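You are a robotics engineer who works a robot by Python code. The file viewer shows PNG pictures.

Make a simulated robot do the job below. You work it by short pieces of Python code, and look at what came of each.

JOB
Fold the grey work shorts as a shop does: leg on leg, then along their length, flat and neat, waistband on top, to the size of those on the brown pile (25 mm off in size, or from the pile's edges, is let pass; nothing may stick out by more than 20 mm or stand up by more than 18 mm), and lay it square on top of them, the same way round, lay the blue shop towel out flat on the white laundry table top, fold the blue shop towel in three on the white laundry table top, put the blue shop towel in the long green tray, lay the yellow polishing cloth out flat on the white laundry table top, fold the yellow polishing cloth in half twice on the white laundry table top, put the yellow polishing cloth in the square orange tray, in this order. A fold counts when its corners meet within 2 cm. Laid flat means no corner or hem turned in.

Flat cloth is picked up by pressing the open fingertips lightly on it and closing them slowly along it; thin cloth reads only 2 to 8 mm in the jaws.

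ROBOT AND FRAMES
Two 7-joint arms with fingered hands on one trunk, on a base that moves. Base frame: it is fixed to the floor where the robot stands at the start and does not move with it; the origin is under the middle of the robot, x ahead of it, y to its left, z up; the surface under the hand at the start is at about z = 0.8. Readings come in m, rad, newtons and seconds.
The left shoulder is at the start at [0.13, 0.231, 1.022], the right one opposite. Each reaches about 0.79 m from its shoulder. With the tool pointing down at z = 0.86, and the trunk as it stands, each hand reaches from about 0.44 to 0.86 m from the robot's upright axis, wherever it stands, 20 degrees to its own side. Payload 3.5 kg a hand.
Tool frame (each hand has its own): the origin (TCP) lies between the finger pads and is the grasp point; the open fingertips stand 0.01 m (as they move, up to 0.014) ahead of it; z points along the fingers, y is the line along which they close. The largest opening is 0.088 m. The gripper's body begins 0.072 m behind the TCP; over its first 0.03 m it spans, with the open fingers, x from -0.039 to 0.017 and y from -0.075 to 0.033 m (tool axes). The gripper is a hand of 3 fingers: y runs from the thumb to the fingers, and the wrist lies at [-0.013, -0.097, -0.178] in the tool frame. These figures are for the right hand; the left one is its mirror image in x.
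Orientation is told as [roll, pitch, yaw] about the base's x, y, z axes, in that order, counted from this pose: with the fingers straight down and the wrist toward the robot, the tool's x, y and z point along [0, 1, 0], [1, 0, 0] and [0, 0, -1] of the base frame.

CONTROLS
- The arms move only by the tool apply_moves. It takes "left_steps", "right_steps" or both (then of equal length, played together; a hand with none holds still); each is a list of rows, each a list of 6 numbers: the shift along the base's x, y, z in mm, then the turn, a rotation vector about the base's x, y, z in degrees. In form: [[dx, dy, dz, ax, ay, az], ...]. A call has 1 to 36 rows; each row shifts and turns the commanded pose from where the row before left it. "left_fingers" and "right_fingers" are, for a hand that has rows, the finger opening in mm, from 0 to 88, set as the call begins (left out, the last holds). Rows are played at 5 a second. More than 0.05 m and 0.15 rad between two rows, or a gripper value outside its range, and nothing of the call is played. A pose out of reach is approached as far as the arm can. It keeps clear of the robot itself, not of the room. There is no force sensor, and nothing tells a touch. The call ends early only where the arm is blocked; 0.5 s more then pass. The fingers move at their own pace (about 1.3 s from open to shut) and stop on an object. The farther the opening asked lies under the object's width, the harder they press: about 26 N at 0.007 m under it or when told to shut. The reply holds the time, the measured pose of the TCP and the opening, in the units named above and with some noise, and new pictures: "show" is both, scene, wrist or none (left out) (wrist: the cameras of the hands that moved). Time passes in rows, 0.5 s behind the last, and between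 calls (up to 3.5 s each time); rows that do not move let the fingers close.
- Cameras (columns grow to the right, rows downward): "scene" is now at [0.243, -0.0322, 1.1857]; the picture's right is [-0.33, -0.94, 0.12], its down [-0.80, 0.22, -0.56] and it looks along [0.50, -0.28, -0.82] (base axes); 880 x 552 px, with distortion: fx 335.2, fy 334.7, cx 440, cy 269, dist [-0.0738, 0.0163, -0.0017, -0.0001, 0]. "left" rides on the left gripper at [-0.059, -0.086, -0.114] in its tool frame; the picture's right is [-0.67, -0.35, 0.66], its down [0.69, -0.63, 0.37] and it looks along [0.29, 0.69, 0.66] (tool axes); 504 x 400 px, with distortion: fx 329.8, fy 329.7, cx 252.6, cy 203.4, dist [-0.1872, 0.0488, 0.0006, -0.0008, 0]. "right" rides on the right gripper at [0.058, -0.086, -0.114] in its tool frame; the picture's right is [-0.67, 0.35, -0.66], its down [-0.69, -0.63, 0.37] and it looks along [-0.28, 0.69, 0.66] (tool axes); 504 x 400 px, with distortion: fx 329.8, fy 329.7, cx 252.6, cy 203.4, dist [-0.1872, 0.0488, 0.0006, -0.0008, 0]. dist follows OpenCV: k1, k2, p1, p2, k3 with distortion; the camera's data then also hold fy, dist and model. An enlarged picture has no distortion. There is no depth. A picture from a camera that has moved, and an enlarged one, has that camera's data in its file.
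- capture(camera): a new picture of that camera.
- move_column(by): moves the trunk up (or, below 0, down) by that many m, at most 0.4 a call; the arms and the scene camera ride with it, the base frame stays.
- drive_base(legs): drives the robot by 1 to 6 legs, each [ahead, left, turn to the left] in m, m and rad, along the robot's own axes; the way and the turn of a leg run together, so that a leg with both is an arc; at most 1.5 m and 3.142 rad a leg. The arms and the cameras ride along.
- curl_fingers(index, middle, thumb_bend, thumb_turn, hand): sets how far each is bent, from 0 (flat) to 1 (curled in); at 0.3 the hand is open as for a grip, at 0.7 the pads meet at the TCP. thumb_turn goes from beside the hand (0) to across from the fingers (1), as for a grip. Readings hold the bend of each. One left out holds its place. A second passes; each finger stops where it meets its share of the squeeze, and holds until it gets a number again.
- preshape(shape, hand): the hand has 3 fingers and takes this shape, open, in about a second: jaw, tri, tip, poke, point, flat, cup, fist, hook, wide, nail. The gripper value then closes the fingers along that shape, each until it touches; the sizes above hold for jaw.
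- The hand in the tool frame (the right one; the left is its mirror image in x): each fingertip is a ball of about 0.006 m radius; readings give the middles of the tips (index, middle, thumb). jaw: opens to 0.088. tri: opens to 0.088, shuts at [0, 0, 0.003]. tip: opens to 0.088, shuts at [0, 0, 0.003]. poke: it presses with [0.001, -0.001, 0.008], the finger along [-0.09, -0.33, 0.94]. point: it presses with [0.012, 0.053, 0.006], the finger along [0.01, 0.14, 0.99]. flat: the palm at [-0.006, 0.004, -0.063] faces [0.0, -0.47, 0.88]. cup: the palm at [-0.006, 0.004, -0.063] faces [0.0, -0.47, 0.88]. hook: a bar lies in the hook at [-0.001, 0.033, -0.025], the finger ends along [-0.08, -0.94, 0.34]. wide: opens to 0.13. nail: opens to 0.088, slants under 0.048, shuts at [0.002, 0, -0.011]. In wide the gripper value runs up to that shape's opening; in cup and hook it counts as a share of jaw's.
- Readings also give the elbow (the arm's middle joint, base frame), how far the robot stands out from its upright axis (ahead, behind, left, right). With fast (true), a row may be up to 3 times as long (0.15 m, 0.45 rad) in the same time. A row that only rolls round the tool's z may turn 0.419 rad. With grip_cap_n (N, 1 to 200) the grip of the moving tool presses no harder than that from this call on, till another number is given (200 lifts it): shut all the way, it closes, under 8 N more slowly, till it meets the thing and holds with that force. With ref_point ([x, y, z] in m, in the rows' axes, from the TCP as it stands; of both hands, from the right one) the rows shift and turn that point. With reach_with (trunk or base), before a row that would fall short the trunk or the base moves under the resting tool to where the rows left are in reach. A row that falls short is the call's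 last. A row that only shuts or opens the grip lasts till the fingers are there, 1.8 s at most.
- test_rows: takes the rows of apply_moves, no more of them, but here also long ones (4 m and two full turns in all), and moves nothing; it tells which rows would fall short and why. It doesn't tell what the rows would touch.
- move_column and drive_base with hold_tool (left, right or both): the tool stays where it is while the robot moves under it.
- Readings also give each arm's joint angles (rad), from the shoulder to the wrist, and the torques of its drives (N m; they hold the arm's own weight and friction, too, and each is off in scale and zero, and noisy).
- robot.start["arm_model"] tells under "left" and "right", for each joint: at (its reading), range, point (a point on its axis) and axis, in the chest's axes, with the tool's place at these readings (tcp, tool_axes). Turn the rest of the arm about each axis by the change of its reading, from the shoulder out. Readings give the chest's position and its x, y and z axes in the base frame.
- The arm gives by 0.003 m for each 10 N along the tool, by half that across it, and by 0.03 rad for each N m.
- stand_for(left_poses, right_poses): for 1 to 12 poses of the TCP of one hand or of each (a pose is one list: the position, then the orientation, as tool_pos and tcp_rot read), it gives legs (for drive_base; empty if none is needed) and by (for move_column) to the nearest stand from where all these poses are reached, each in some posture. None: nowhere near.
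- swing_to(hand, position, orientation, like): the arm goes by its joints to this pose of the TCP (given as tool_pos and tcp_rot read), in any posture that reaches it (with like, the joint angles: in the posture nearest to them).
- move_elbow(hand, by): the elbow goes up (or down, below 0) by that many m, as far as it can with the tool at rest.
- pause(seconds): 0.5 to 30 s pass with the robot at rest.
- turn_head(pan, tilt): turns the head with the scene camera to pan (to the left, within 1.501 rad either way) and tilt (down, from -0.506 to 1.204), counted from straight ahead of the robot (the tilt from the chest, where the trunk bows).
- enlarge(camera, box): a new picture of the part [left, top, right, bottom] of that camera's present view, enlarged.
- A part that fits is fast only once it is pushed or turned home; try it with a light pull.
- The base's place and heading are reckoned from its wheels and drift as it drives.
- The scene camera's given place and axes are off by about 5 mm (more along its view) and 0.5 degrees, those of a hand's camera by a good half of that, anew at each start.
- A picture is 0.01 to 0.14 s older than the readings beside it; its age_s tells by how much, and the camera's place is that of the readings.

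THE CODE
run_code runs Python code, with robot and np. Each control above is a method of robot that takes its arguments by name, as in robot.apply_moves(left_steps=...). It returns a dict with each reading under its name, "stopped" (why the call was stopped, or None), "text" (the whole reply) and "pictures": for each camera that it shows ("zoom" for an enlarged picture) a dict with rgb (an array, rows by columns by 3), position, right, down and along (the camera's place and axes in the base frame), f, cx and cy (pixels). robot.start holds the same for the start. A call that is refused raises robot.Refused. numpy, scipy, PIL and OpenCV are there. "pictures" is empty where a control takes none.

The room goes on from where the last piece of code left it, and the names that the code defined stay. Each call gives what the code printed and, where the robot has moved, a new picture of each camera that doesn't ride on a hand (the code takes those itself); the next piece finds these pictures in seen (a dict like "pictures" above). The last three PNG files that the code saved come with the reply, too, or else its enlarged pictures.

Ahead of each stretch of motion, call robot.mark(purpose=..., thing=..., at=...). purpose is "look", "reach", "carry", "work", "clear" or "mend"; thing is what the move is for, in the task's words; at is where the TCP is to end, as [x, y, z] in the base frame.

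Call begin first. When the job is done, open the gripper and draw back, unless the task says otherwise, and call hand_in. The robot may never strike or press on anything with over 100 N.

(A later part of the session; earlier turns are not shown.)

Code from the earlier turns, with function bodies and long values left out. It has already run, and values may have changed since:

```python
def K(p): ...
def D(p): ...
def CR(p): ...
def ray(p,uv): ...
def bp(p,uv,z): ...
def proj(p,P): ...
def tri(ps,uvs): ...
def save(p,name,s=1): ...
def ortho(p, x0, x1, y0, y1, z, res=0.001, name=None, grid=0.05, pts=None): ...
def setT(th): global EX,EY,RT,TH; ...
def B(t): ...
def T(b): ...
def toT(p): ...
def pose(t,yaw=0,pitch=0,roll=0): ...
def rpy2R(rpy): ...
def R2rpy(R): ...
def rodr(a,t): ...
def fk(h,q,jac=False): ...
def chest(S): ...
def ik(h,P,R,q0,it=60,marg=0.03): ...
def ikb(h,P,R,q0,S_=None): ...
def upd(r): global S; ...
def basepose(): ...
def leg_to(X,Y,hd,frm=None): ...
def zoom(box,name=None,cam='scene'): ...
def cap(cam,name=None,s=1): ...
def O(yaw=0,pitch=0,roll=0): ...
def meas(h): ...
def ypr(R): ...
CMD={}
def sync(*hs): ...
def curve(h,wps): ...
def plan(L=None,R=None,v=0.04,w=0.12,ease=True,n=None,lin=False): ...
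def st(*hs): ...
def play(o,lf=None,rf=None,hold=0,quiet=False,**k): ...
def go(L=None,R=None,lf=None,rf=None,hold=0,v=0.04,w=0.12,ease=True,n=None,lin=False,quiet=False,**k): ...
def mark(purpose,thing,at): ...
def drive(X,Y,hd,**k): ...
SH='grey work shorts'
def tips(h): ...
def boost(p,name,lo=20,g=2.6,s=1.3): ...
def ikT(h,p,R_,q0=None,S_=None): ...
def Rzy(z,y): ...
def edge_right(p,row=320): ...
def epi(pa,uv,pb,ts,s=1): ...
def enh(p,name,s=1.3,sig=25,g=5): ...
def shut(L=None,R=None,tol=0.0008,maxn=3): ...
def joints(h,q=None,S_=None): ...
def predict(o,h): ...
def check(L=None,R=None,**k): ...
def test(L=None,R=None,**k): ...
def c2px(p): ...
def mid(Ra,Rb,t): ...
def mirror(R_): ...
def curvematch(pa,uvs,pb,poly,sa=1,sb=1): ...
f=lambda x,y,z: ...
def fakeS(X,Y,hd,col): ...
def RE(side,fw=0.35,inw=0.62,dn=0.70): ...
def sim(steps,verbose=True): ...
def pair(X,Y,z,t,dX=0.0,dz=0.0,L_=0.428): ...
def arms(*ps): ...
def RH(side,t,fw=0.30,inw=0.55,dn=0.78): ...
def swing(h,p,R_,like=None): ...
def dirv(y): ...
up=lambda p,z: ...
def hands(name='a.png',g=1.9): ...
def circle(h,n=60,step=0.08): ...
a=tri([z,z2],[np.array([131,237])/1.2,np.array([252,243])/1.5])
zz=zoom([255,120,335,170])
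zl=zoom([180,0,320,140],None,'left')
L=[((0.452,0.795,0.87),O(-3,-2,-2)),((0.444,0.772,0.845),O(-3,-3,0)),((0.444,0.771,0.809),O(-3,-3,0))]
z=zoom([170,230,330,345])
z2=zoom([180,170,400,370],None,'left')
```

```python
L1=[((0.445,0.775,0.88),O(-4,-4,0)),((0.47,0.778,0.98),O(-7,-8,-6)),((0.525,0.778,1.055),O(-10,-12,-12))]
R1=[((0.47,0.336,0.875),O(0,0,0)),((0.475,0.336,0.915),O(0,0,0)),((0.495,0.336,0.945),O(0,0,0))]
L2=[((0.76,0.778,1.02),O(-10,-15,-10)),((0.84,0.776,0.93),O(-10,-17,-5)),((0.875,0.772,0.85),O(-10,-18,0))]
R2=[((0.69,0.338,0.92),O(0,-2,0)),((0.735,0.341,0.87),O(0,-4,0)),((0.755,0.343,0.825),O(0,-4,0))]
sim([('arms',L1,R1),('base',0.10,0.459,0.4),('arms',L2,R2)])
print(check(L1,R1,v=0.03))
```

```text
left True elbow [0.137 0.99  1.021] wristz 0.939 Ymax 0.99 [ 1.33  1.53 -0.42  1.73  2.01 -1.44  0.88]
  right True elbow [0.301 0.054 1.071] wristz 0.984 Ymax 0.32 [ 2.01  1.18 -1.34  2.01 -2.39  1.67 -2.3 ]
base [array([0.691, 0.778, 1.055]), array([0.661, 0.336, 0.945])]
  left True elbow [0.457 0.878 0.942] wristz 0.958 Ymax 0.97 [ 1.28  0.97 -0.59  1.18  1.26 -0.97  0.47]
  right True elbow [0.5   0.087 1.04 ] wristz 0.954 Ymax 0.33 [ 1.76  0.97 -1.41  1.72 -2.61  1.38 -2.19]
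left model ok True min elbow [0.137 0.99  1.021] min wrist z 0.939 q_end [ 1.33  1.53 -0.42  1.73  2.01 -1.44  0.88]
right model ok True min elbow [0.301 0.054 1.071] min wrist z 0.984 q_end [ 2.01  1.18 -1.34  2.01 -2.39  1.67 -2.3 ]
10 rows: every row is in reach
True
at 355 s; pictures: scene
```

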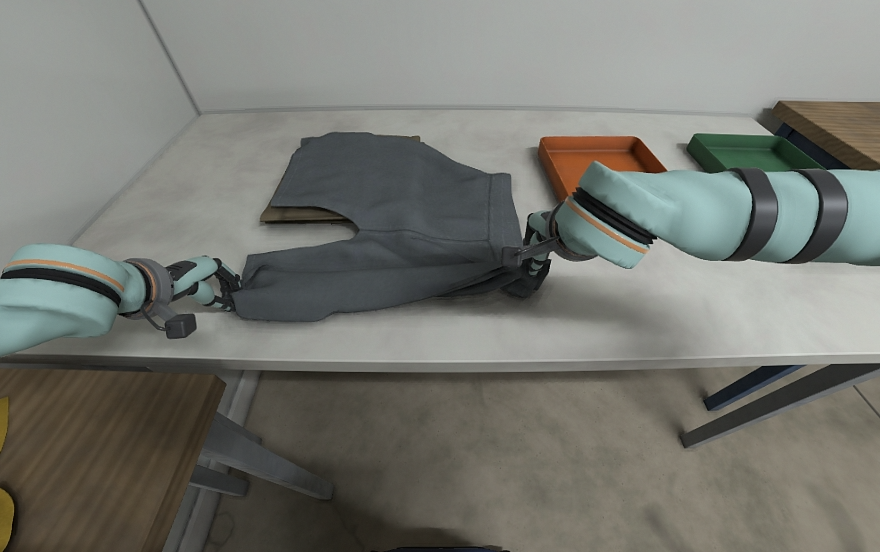

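```python
mark('work',SH,(0.525,0.778,1.055))
go(L1,R1,v=0.03)
z=zoom([60,20,600,330]); boost(z,'z.png',15,2.0,1.3)
hands()
```

```text
left at [0.5233 0.7763 1.054 ] ypr [ -9.9 -12.  -11.9] err [-1.7 -1.7 -1. ] w 0.0006 q [ 1.32  1.56 -0.4   1.76  2.02 -1.44  0.9 ]
right at [0.4943 0.3351 0.9463] ypr [ 0.  -0.3 -0. ] err [-0.7 -0.9  1.3] w 0.0 q [ 2.    1.18 -1.31  2.03 -2.4   1.7  -2.3 ]
at 358 s; pictures: scene, z.png, a.png
```

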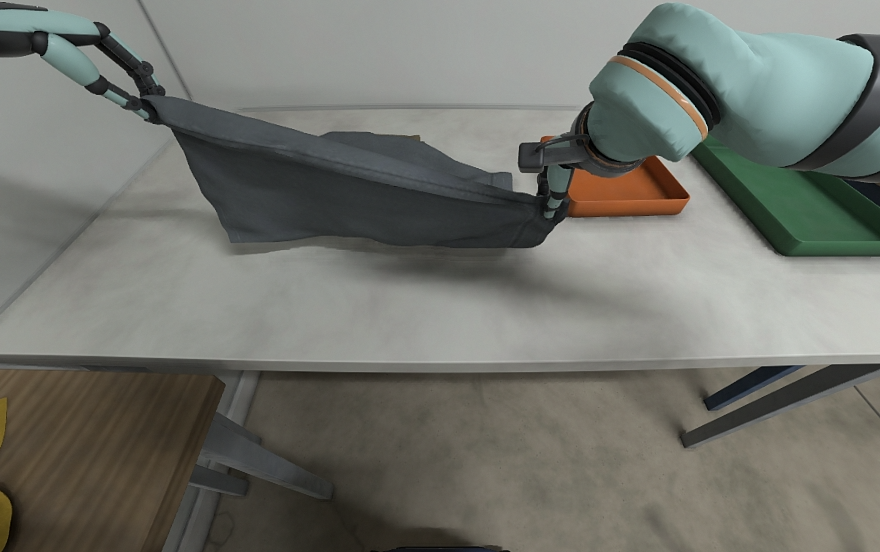

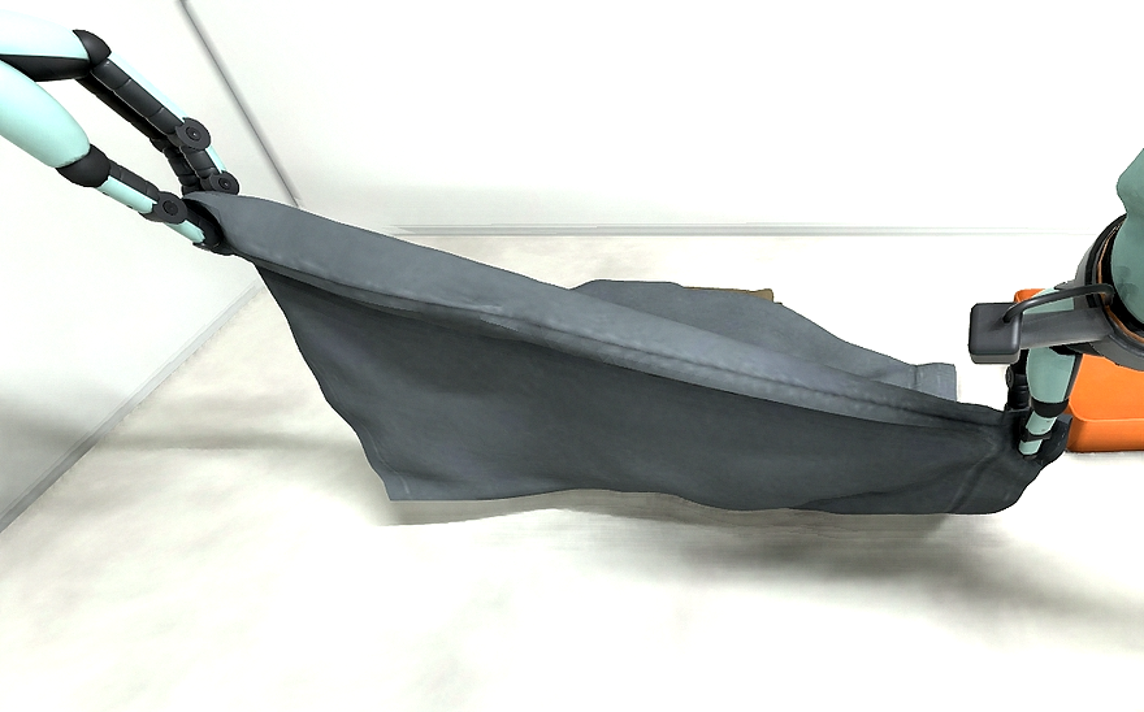

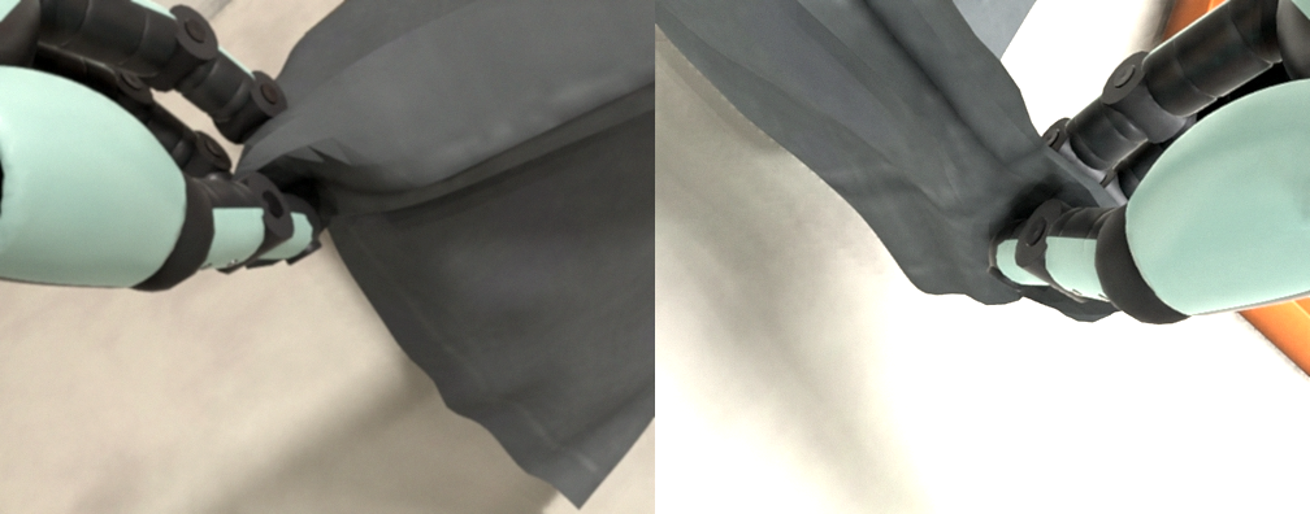

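```python
zs=zoom([200,200,290,270]); boost(zs,'z.png',15,2.0,1)
zl=zoom([320,300,440,400],None,'left'); boost(zl,'z2.png',15,2.0,1)
l=cap('left');r=cap('right')
boost({'rgb':np.hstack([l['rgb'],r['rgb']])},'a.png',5,1.8,1.5)
```

```text
at 358 s; pictures: z.png, z2.png, a.png
```

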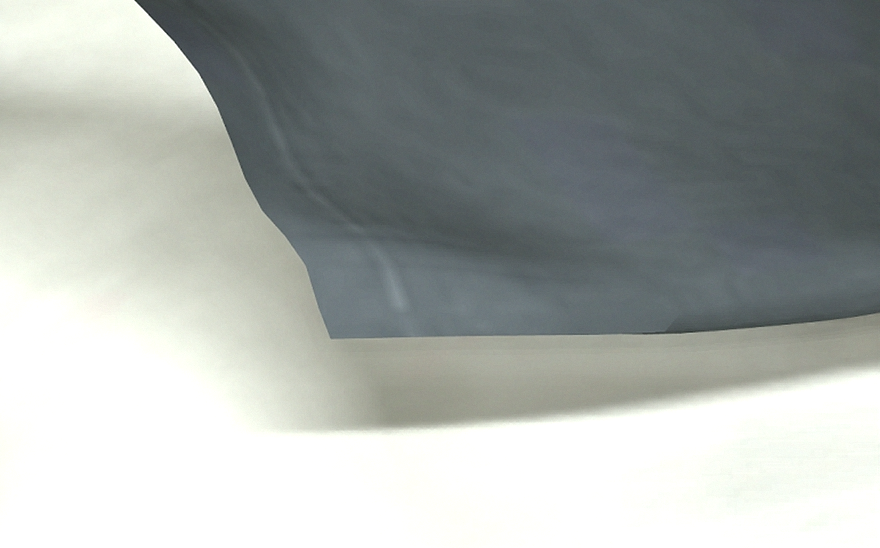

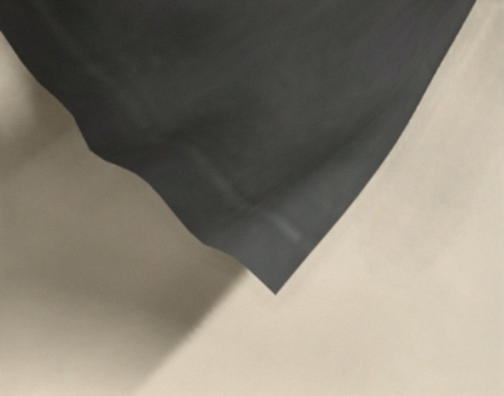

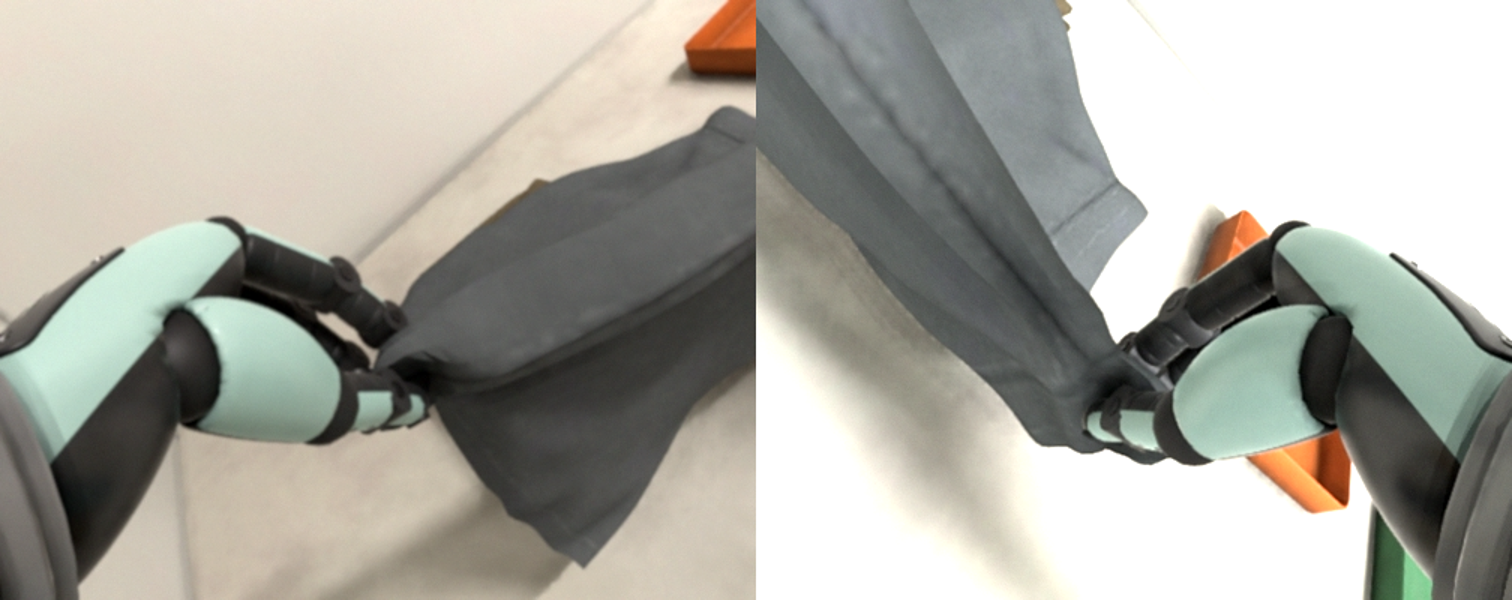

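```python
print('I2',tri([zs,zl],[np.array([331,338]),np.array([276,293])]))
mark('work',SH,(0.69,0.778,1.055))
r=drive(0.10,0.459,0.4)
st()
z=zoom([60,20,660,380]); boost(z,'z.png',15,2.0,1.3)
l=cap('left');r=cap('right')
boost({'rgb':np.hstack([l['rgb'],r['rgb']])},'a.png',5,1.8,1.5)
```

```text
I2 (array([0.5237, 0.7785, 0.8548]), [2.9782034737290206, 2.5437377133714407])
base [0.104 0.46  0.208]
left at [0.6971 0.7753 1.0534] ypr [-10.  -11.8 -11.9] err [0. 0. 0.] w 0.0006 q [ 1.32  1.56 -0.4   1.76  2.02 -1.44  0.9 ]
right at [0.6681 0.3346 0.9432] ypr [-0.1 -0.1 -0.1] err [0. 0. 0.] w 0.0 q [ 2.    1.18 -1.31  2.03 -2.4   1.7  -2.31]
at 361 s; pictures: scene, z.png, a.png
```

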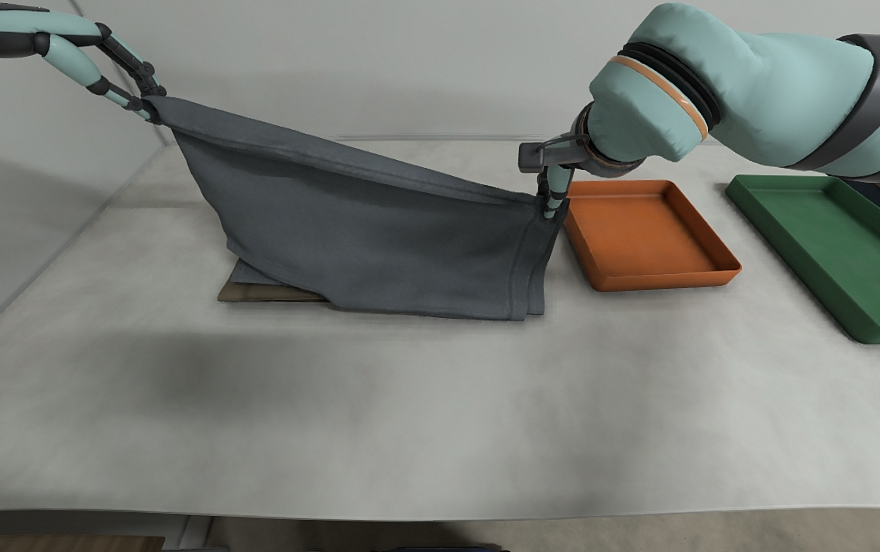

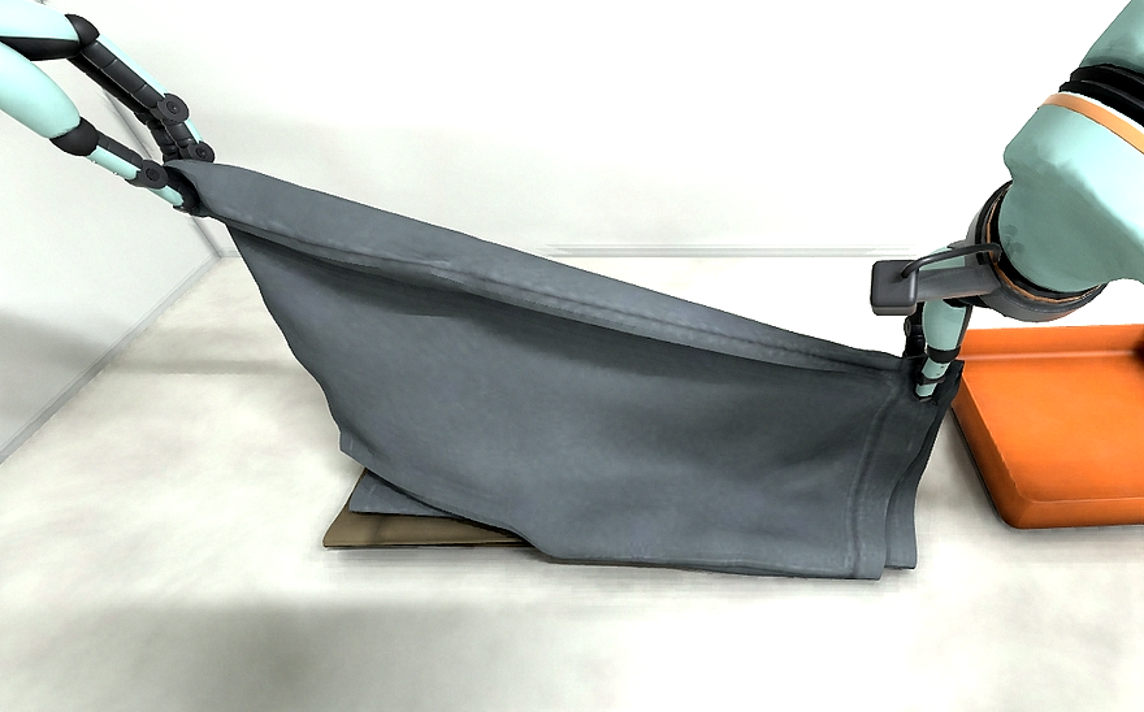

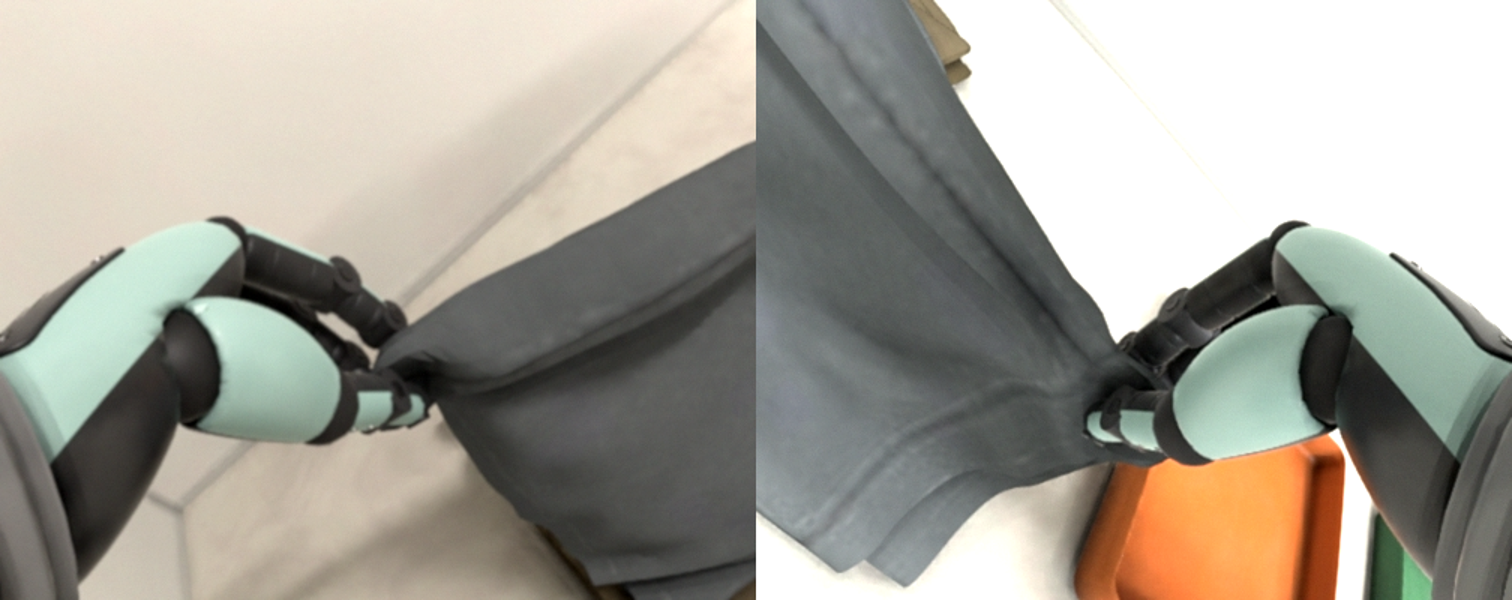

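```python
print('I2',tri([z,l],[np.array([343,448])/1.3,np.array([598,585])/1.5]))
print('I1',bp(z,np.array([349,512])/1.3,0.828))
print('pile corner',bp(z,np.array([323,544])/1.3,0.815), 'crotch',bp(z,np.array([552,560])/1.3,0.815),'waist c',bp(z,np.array([882,578])/1.3,0.807),bp(z,np.array([917,568])/1.3,0.807))
zs=zoom([205,225,345,315]); boost(zs,'z.png',15,2.0,1.2)
zl=zoom([330,310,504,400],None,'left'); boost(zl,'z2.png',15,2.0,1.8)
```

```text
I2 (array([0.6816, 0.7742, 0.8598]), [0.0014715374591169836, 0.0017918795705132707])
I1 [0.6414 0.7683 0.828 ]
pile corner [0.6194 0.7861 0.815 ] crotch [0.6051 0.6018 0.815 ] waist c [0.5949 0.346  0.807 ] [0.6041 0.3171 0.807 ]
at 361 s; pictures: z.png, z2.png
```

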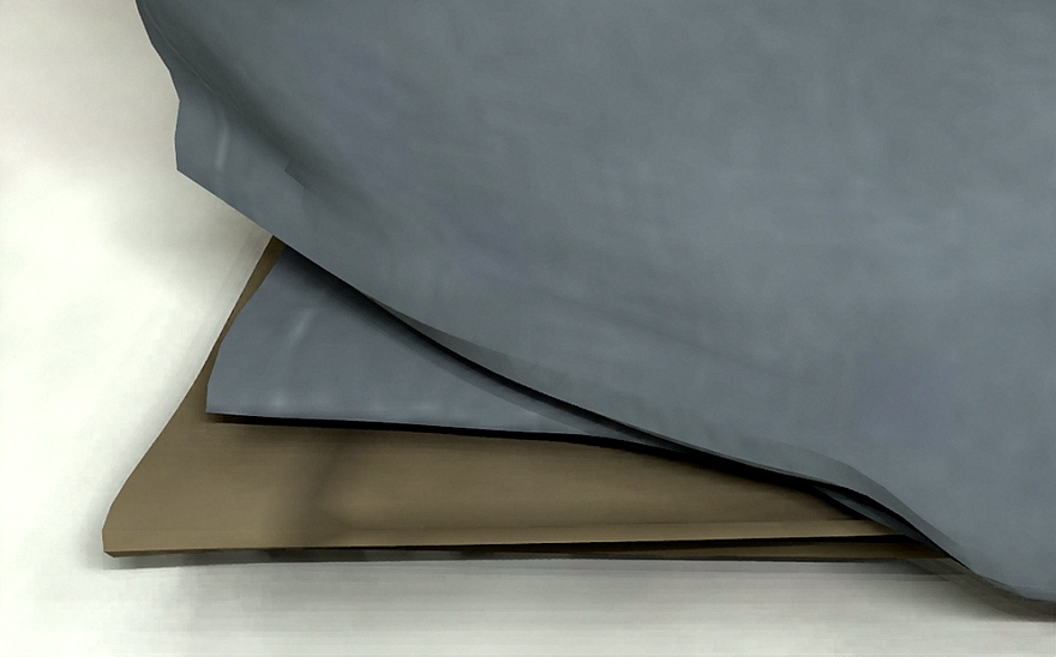

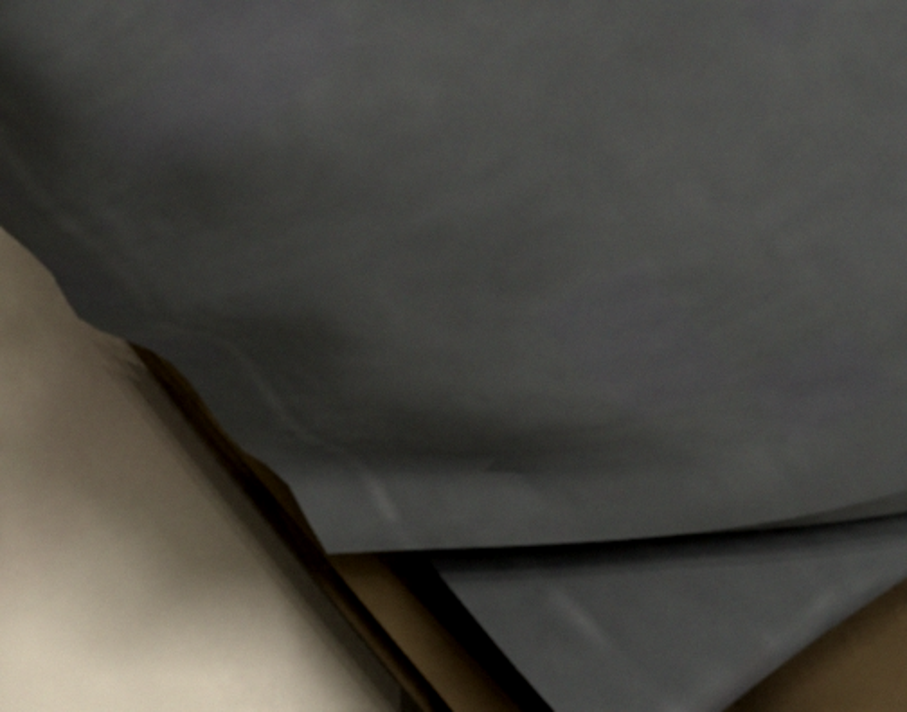

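```python
L=[((0.678,0.773,1.012),O(-10,-12,-10)),((0.73,0.772,0.98),O(-10,-12,-7)),((0.785,0.771,0.925),O(-8,-12,-3))]
R=[((0.672,0.336,0.928),O(0,0,0)),((0.70,0.337,0.905),O(0,0,0)),((0.728,0.339,0.872),O(0,0,0))]
if check(L,R,v=0.02):
    mark('work',SH,(0.785,0.771,0.925))
    go(L,R,v=0.02)
z=zoom([160,110,620,350]); boost(z,'z.png',15,2.0,1.3)
l=cap('left');r=cap('right')
boost({'rgb':np.hstack([l['rgb'],r['rgb']])},'a.png',5,1.8,1.5)
```

```text
left model ok True min elbow [0.415 0.936 0.99 ] min wrist z 1.042 q_end [ 1.26  1.26 -0.56  1.61  1.51 -1.29  0.84]
right model ok True min elbow [0.49  0.077 1.067] min wrist z 1.006 q_end [ 1.84  1.04 -1.36  1.8  -2.49  1.5  -2.3 ]
11 rows: every row is in reach
left at [0.7842 0.7672 0.9254] ypr [ -8.2 -12.1  -3.2] err [-0.8 -3.8  0.4] w 0.0006 q [ 1.25  1.28 -0.56  1.64  1.52 -1.29  0.85]
right at [0.7255 0.34   0.8731] ypr [-0.1 -0.2 -0.1] err [-2.5  1.   1.1] w 0.0 q [ 1.86  1.05 -1.37  1.83 -2.49  1.52 -2.28]
at 364 s; pictures: scene, z.png, a.png
```

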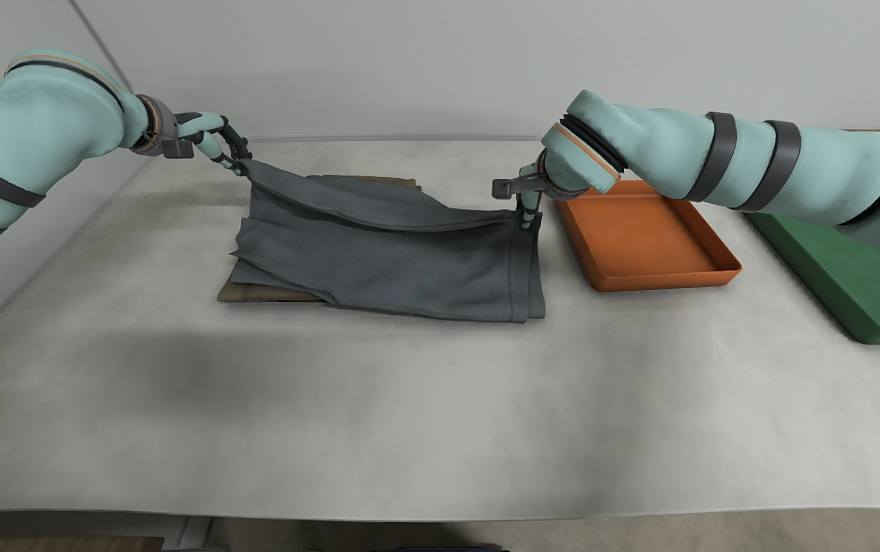

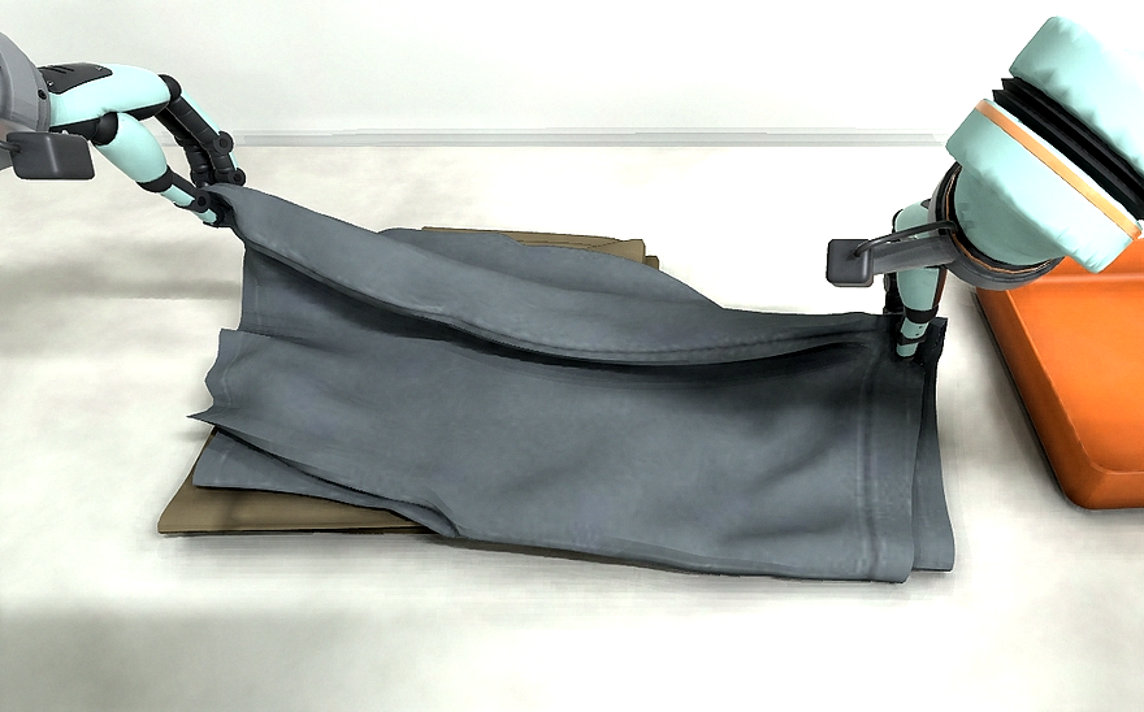

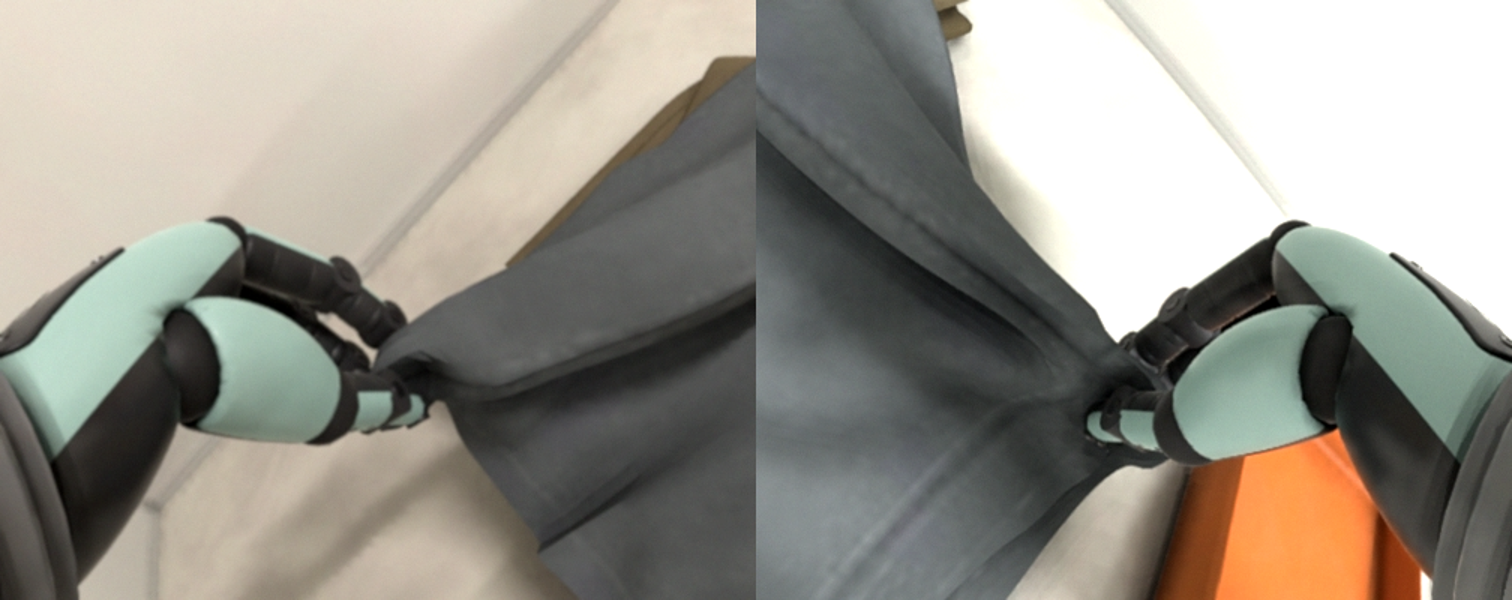

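```python
zs=zoom([205,200,365,320]); boost(zs,'z.png',15,2.2,1.2)
zl=zoom([290,260,504,400],None,'left'); boost(zl,'z2.png',15,2.2,1.8)
print('I2 z=.83',bp(z,np.array([188,418])/1.3,0.83),'z=.85',bp(z,np.array([188,418])/1.3,0.85))
print('wr',tri([z,l],[np.array([220,331])/1.3,np.array([539,550])/1.5]))
```

```text
I2 z=.83 [0.6949 0.7926 0.83  ] z=.85 [0.6766 0.7749 0.85  ]
wr (array([0.75  , 0.7796, 0.8565]), [2.668967851805388, 4.14434533657505])
at 364 s; pictures: z.png, z2.png
```

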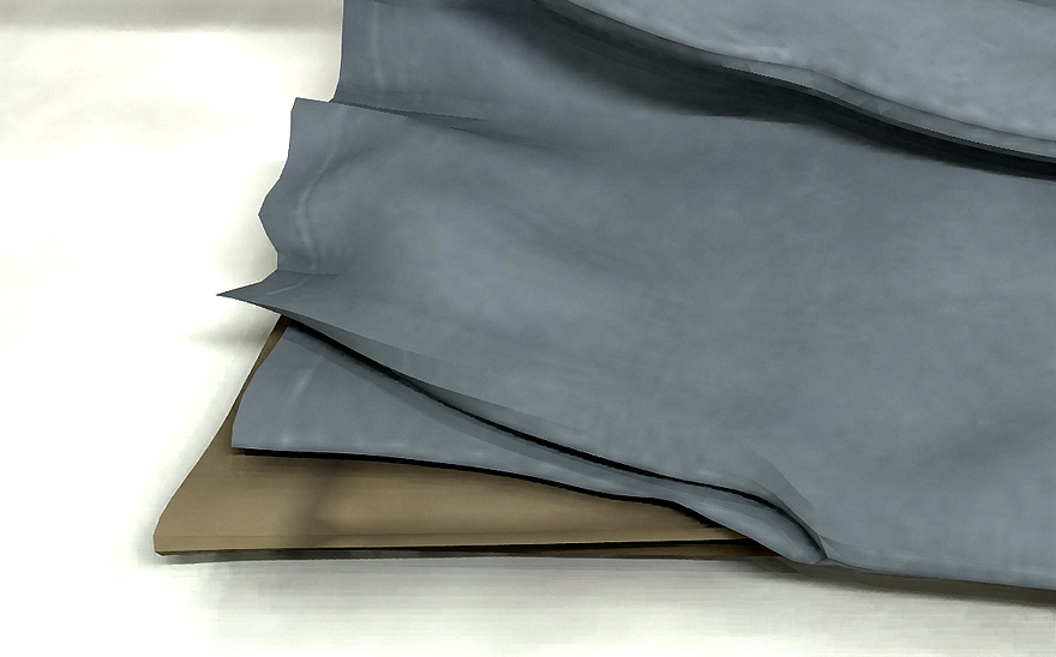

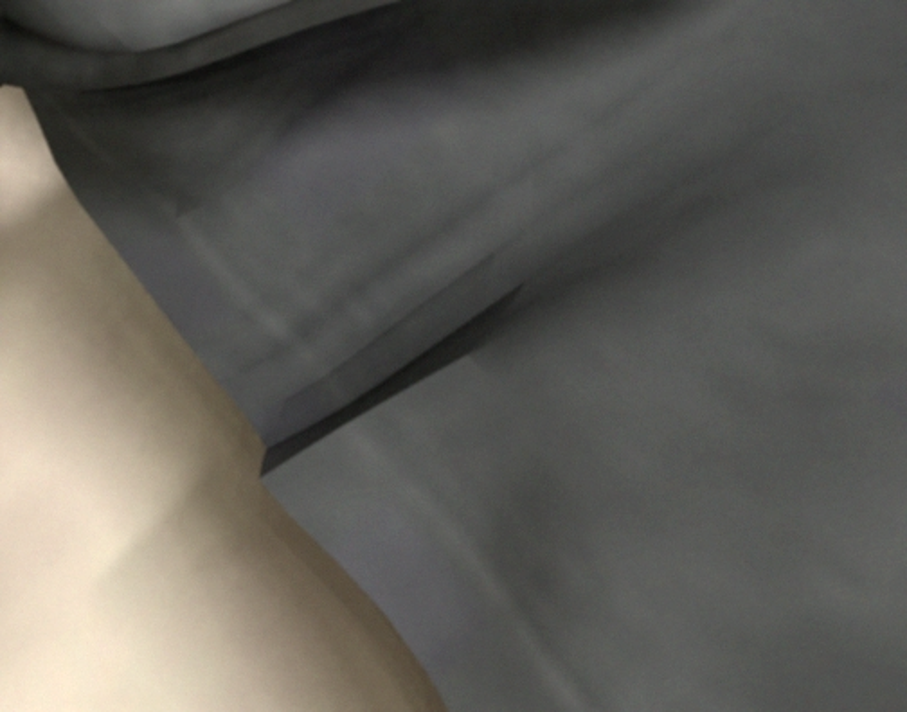

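```python
L=[((0.83,0.771,0.882),O(-8,-10,0)),((0.852,0.771,0.845),O(-8,-8,0))]
R=[((0.748,0.34,0.846),O(0,3,0)),((0.76,0.341,0.824),O(0,6,0))]
if check(L,R,v=0.02):
    mark('work',SH,(0.852,0.771,0.845))
    go(L,R,v=0.02)
z=zoom([160,110,620,350]); boost(z,'z.png',15,2.0,1.3)
l=cap('left');r=cap('right')
boost({'rgb':np.hstack([l['rgb'],r['rgb']])},'a.png',5,1.8,1.5)
test([((0.93,0.771,0.84),O(-8,-20,0))])
test([((0.91,0.771,0.84),O(-8,-20,0))])
```

```text
left model ok True min elbow [0.463 0.881 0.958] min wrist z 0.969 q_end [ 1.34  1.   -0.67  1.2   1.37 -1.19  0.61]
right model ok True min elbow [0.506 0.103 1.04 ] min wrist z 0.964 q_end [ 1.78  0.92 -1.38  1.54 -2.39  1.41 -2.42]
7 rows: every row is in reach
left at [0.8499 0.7708 0.8456] ypr [-8.2 -8.  -0.1] err [-2.1 -0.2  0.6] w 0.0005 q [ 1.32  1.02 -0.65  1.25  1.38 -1.2   0.63]
right at [0.758  0.3393 0.8243] ypr [-0.   5.8  0.1] err [-2.  -1.7  0.3] w 0.0 q [ 1.79  0.93 -1.39  1.58 -2.4   1.42 -2.4 ]
2 rows: every row is in reach
2 rows: every row is in reach
at 366 s; pictures: scene, z.png, a.png
```

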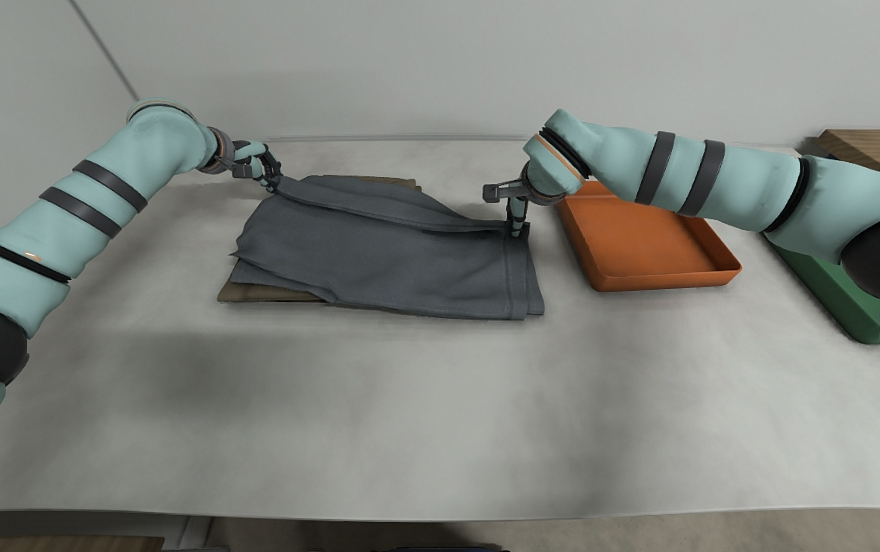

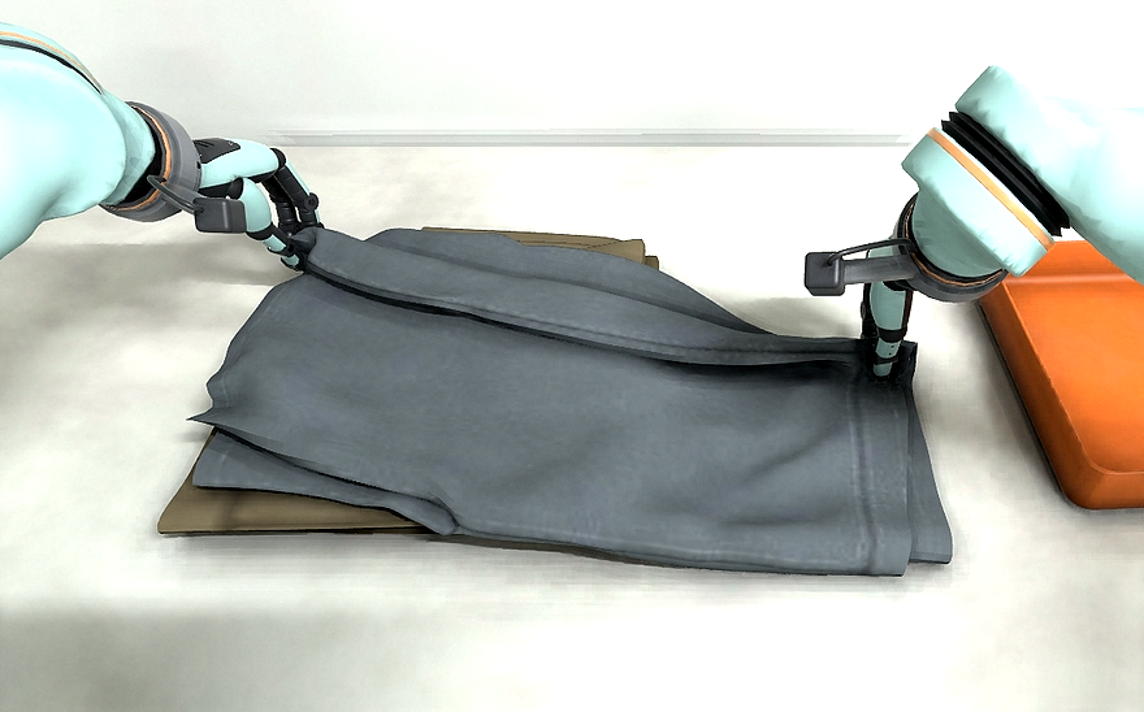

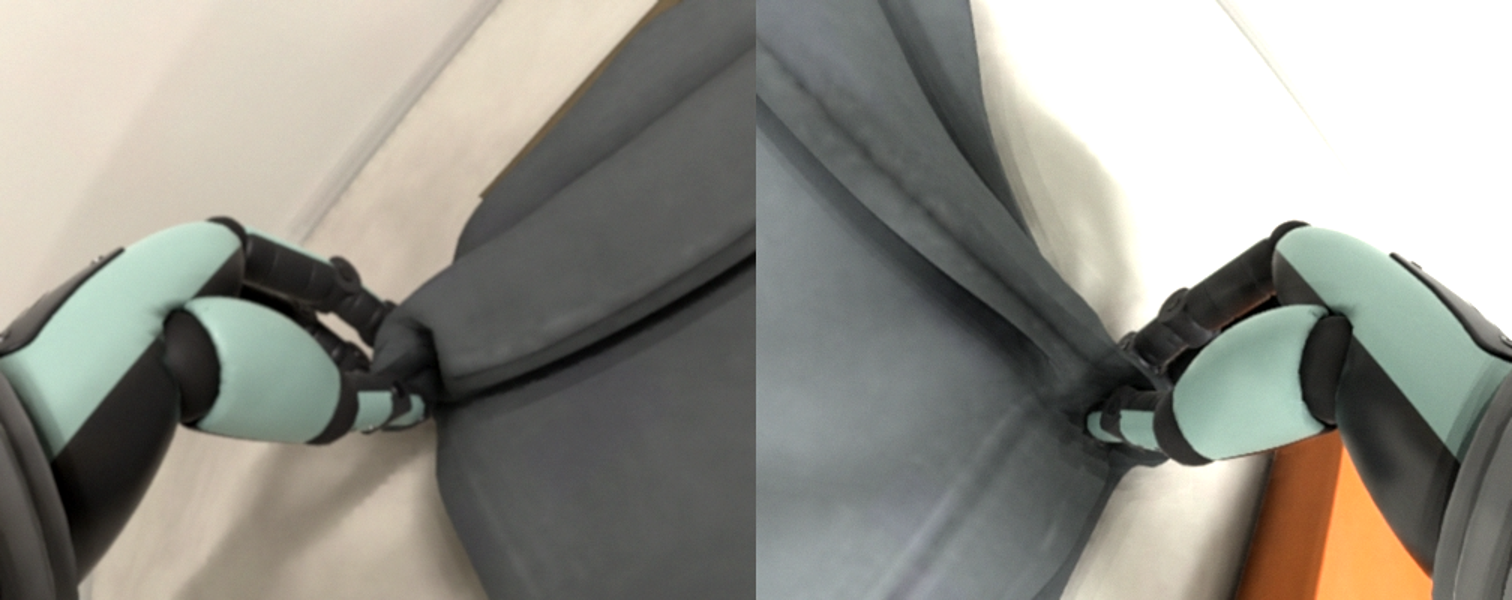

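```python
mark('clear',SH,(0.852,0.771,0.845))
go(L=[CMD['left']],R=[CMD['right']],lf=40,rf=30,hold=2)
z=zoom([200,130,580,330]); boost(z,'z.png',15,2.0,1.3)
hands()
print(tips('left'),tips('right'))
```

```text
left at [0.8493 0.7712 0.8453] ypr [-8.2 -8.  -0.1] err [-2.7  0.2  0.3] w 0.0401 q [ 1.32  1.02 -0.65  1.25  1.38 -1.2   0.63]
right at [0.7583 0.3393 0.8243] ypr [-0.   5.8  0.1] err [-1.7 -1.7  0.3] w 0.031 q [ 1.79  0.93 -1.39  1.58 -2.4   1.42 -2.4 ]
[[0.875  0.7621 0.8455]
 [0.8764 0.7766 0.8461]
 [0.8223 0.7748 0.8389]] [[0.7783 0.345  0.8191]
 [0.7788 0.33   0.8185]
 [0.7358 0.3393 0.8242]]
at 368 s; pictures: scene, z.png, a.png
```

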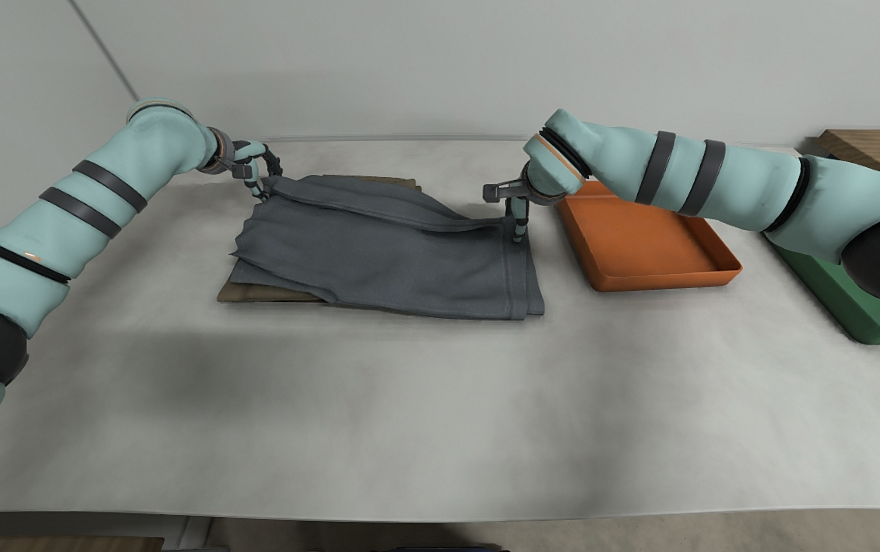

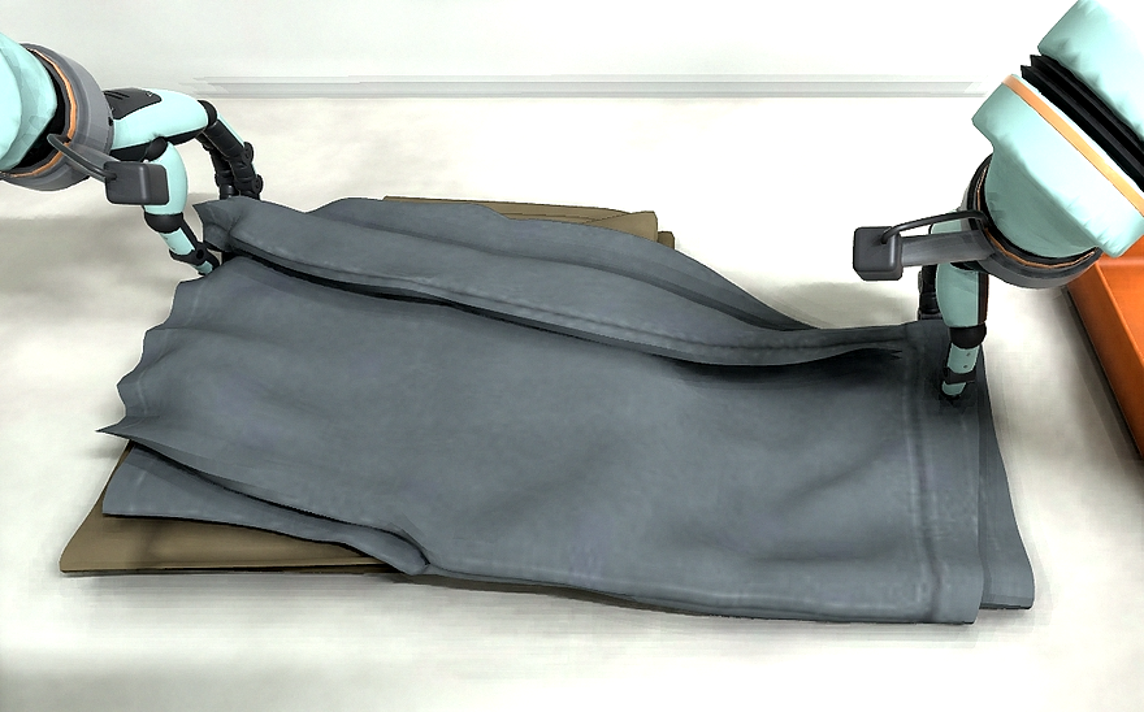

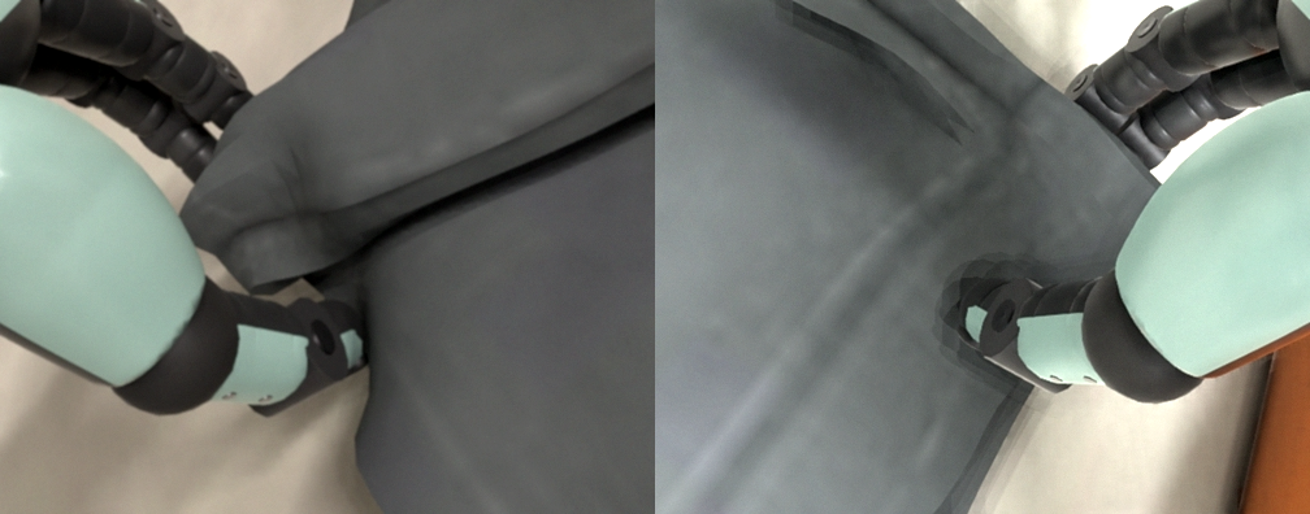

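```python
R=[((0.795,0.341,0.83),O(0,0,0)),((0.80,0.36,0.875),O(0,-6,0)),((0.76,0.44,0.905),O(0,-15,0)),((0.735,0.52,0.895),O(0,-22,0))]
if check(None,R,v=0.03):
    mark('clear',SH,(0.80,0.36,0.875))
    go(R=R[:2],v=0.025)
    mark('reach',SH,(0.735,0.52,0.895))
    go(R=R[2:],v=0.035,rf=0)
z=zoom([200,130,580,330]); boost(z,'z.png',15,2.0,1.3)
l=cap('left');r=cap('right')
boost({'rgb':np.hstack([l['rgb'],r['rgb']])},'a.png',5,1.8,1.5)
```

```text
right model ok True min elbow [0.51  0.11  1.037] min wrist z 0.963 q_end [ 2.13  0.54 -1.65  1.64 -2.83  1.58 -1.81]
10 rows: every row is in reach
right at [0.799  0.3593 0.8766] ypr [ 0.1 -6.  -0.3] err [-1.  -0.7  1.6] w 0.031 q [ 1.87  0.89 -1.38  1.53 -2.53  1.38 -2.32]
right at [0.7325 0.5226 0.8969] ypr [  0.  -22.2  -0.3] err [-2.5  2.6  1.9] w 0.0002 q [ 2.3   0.52 -1.82  1.66 -2.68  1.47 -1.65]
at 371 s; pictures: scene, z.png, a.png
```

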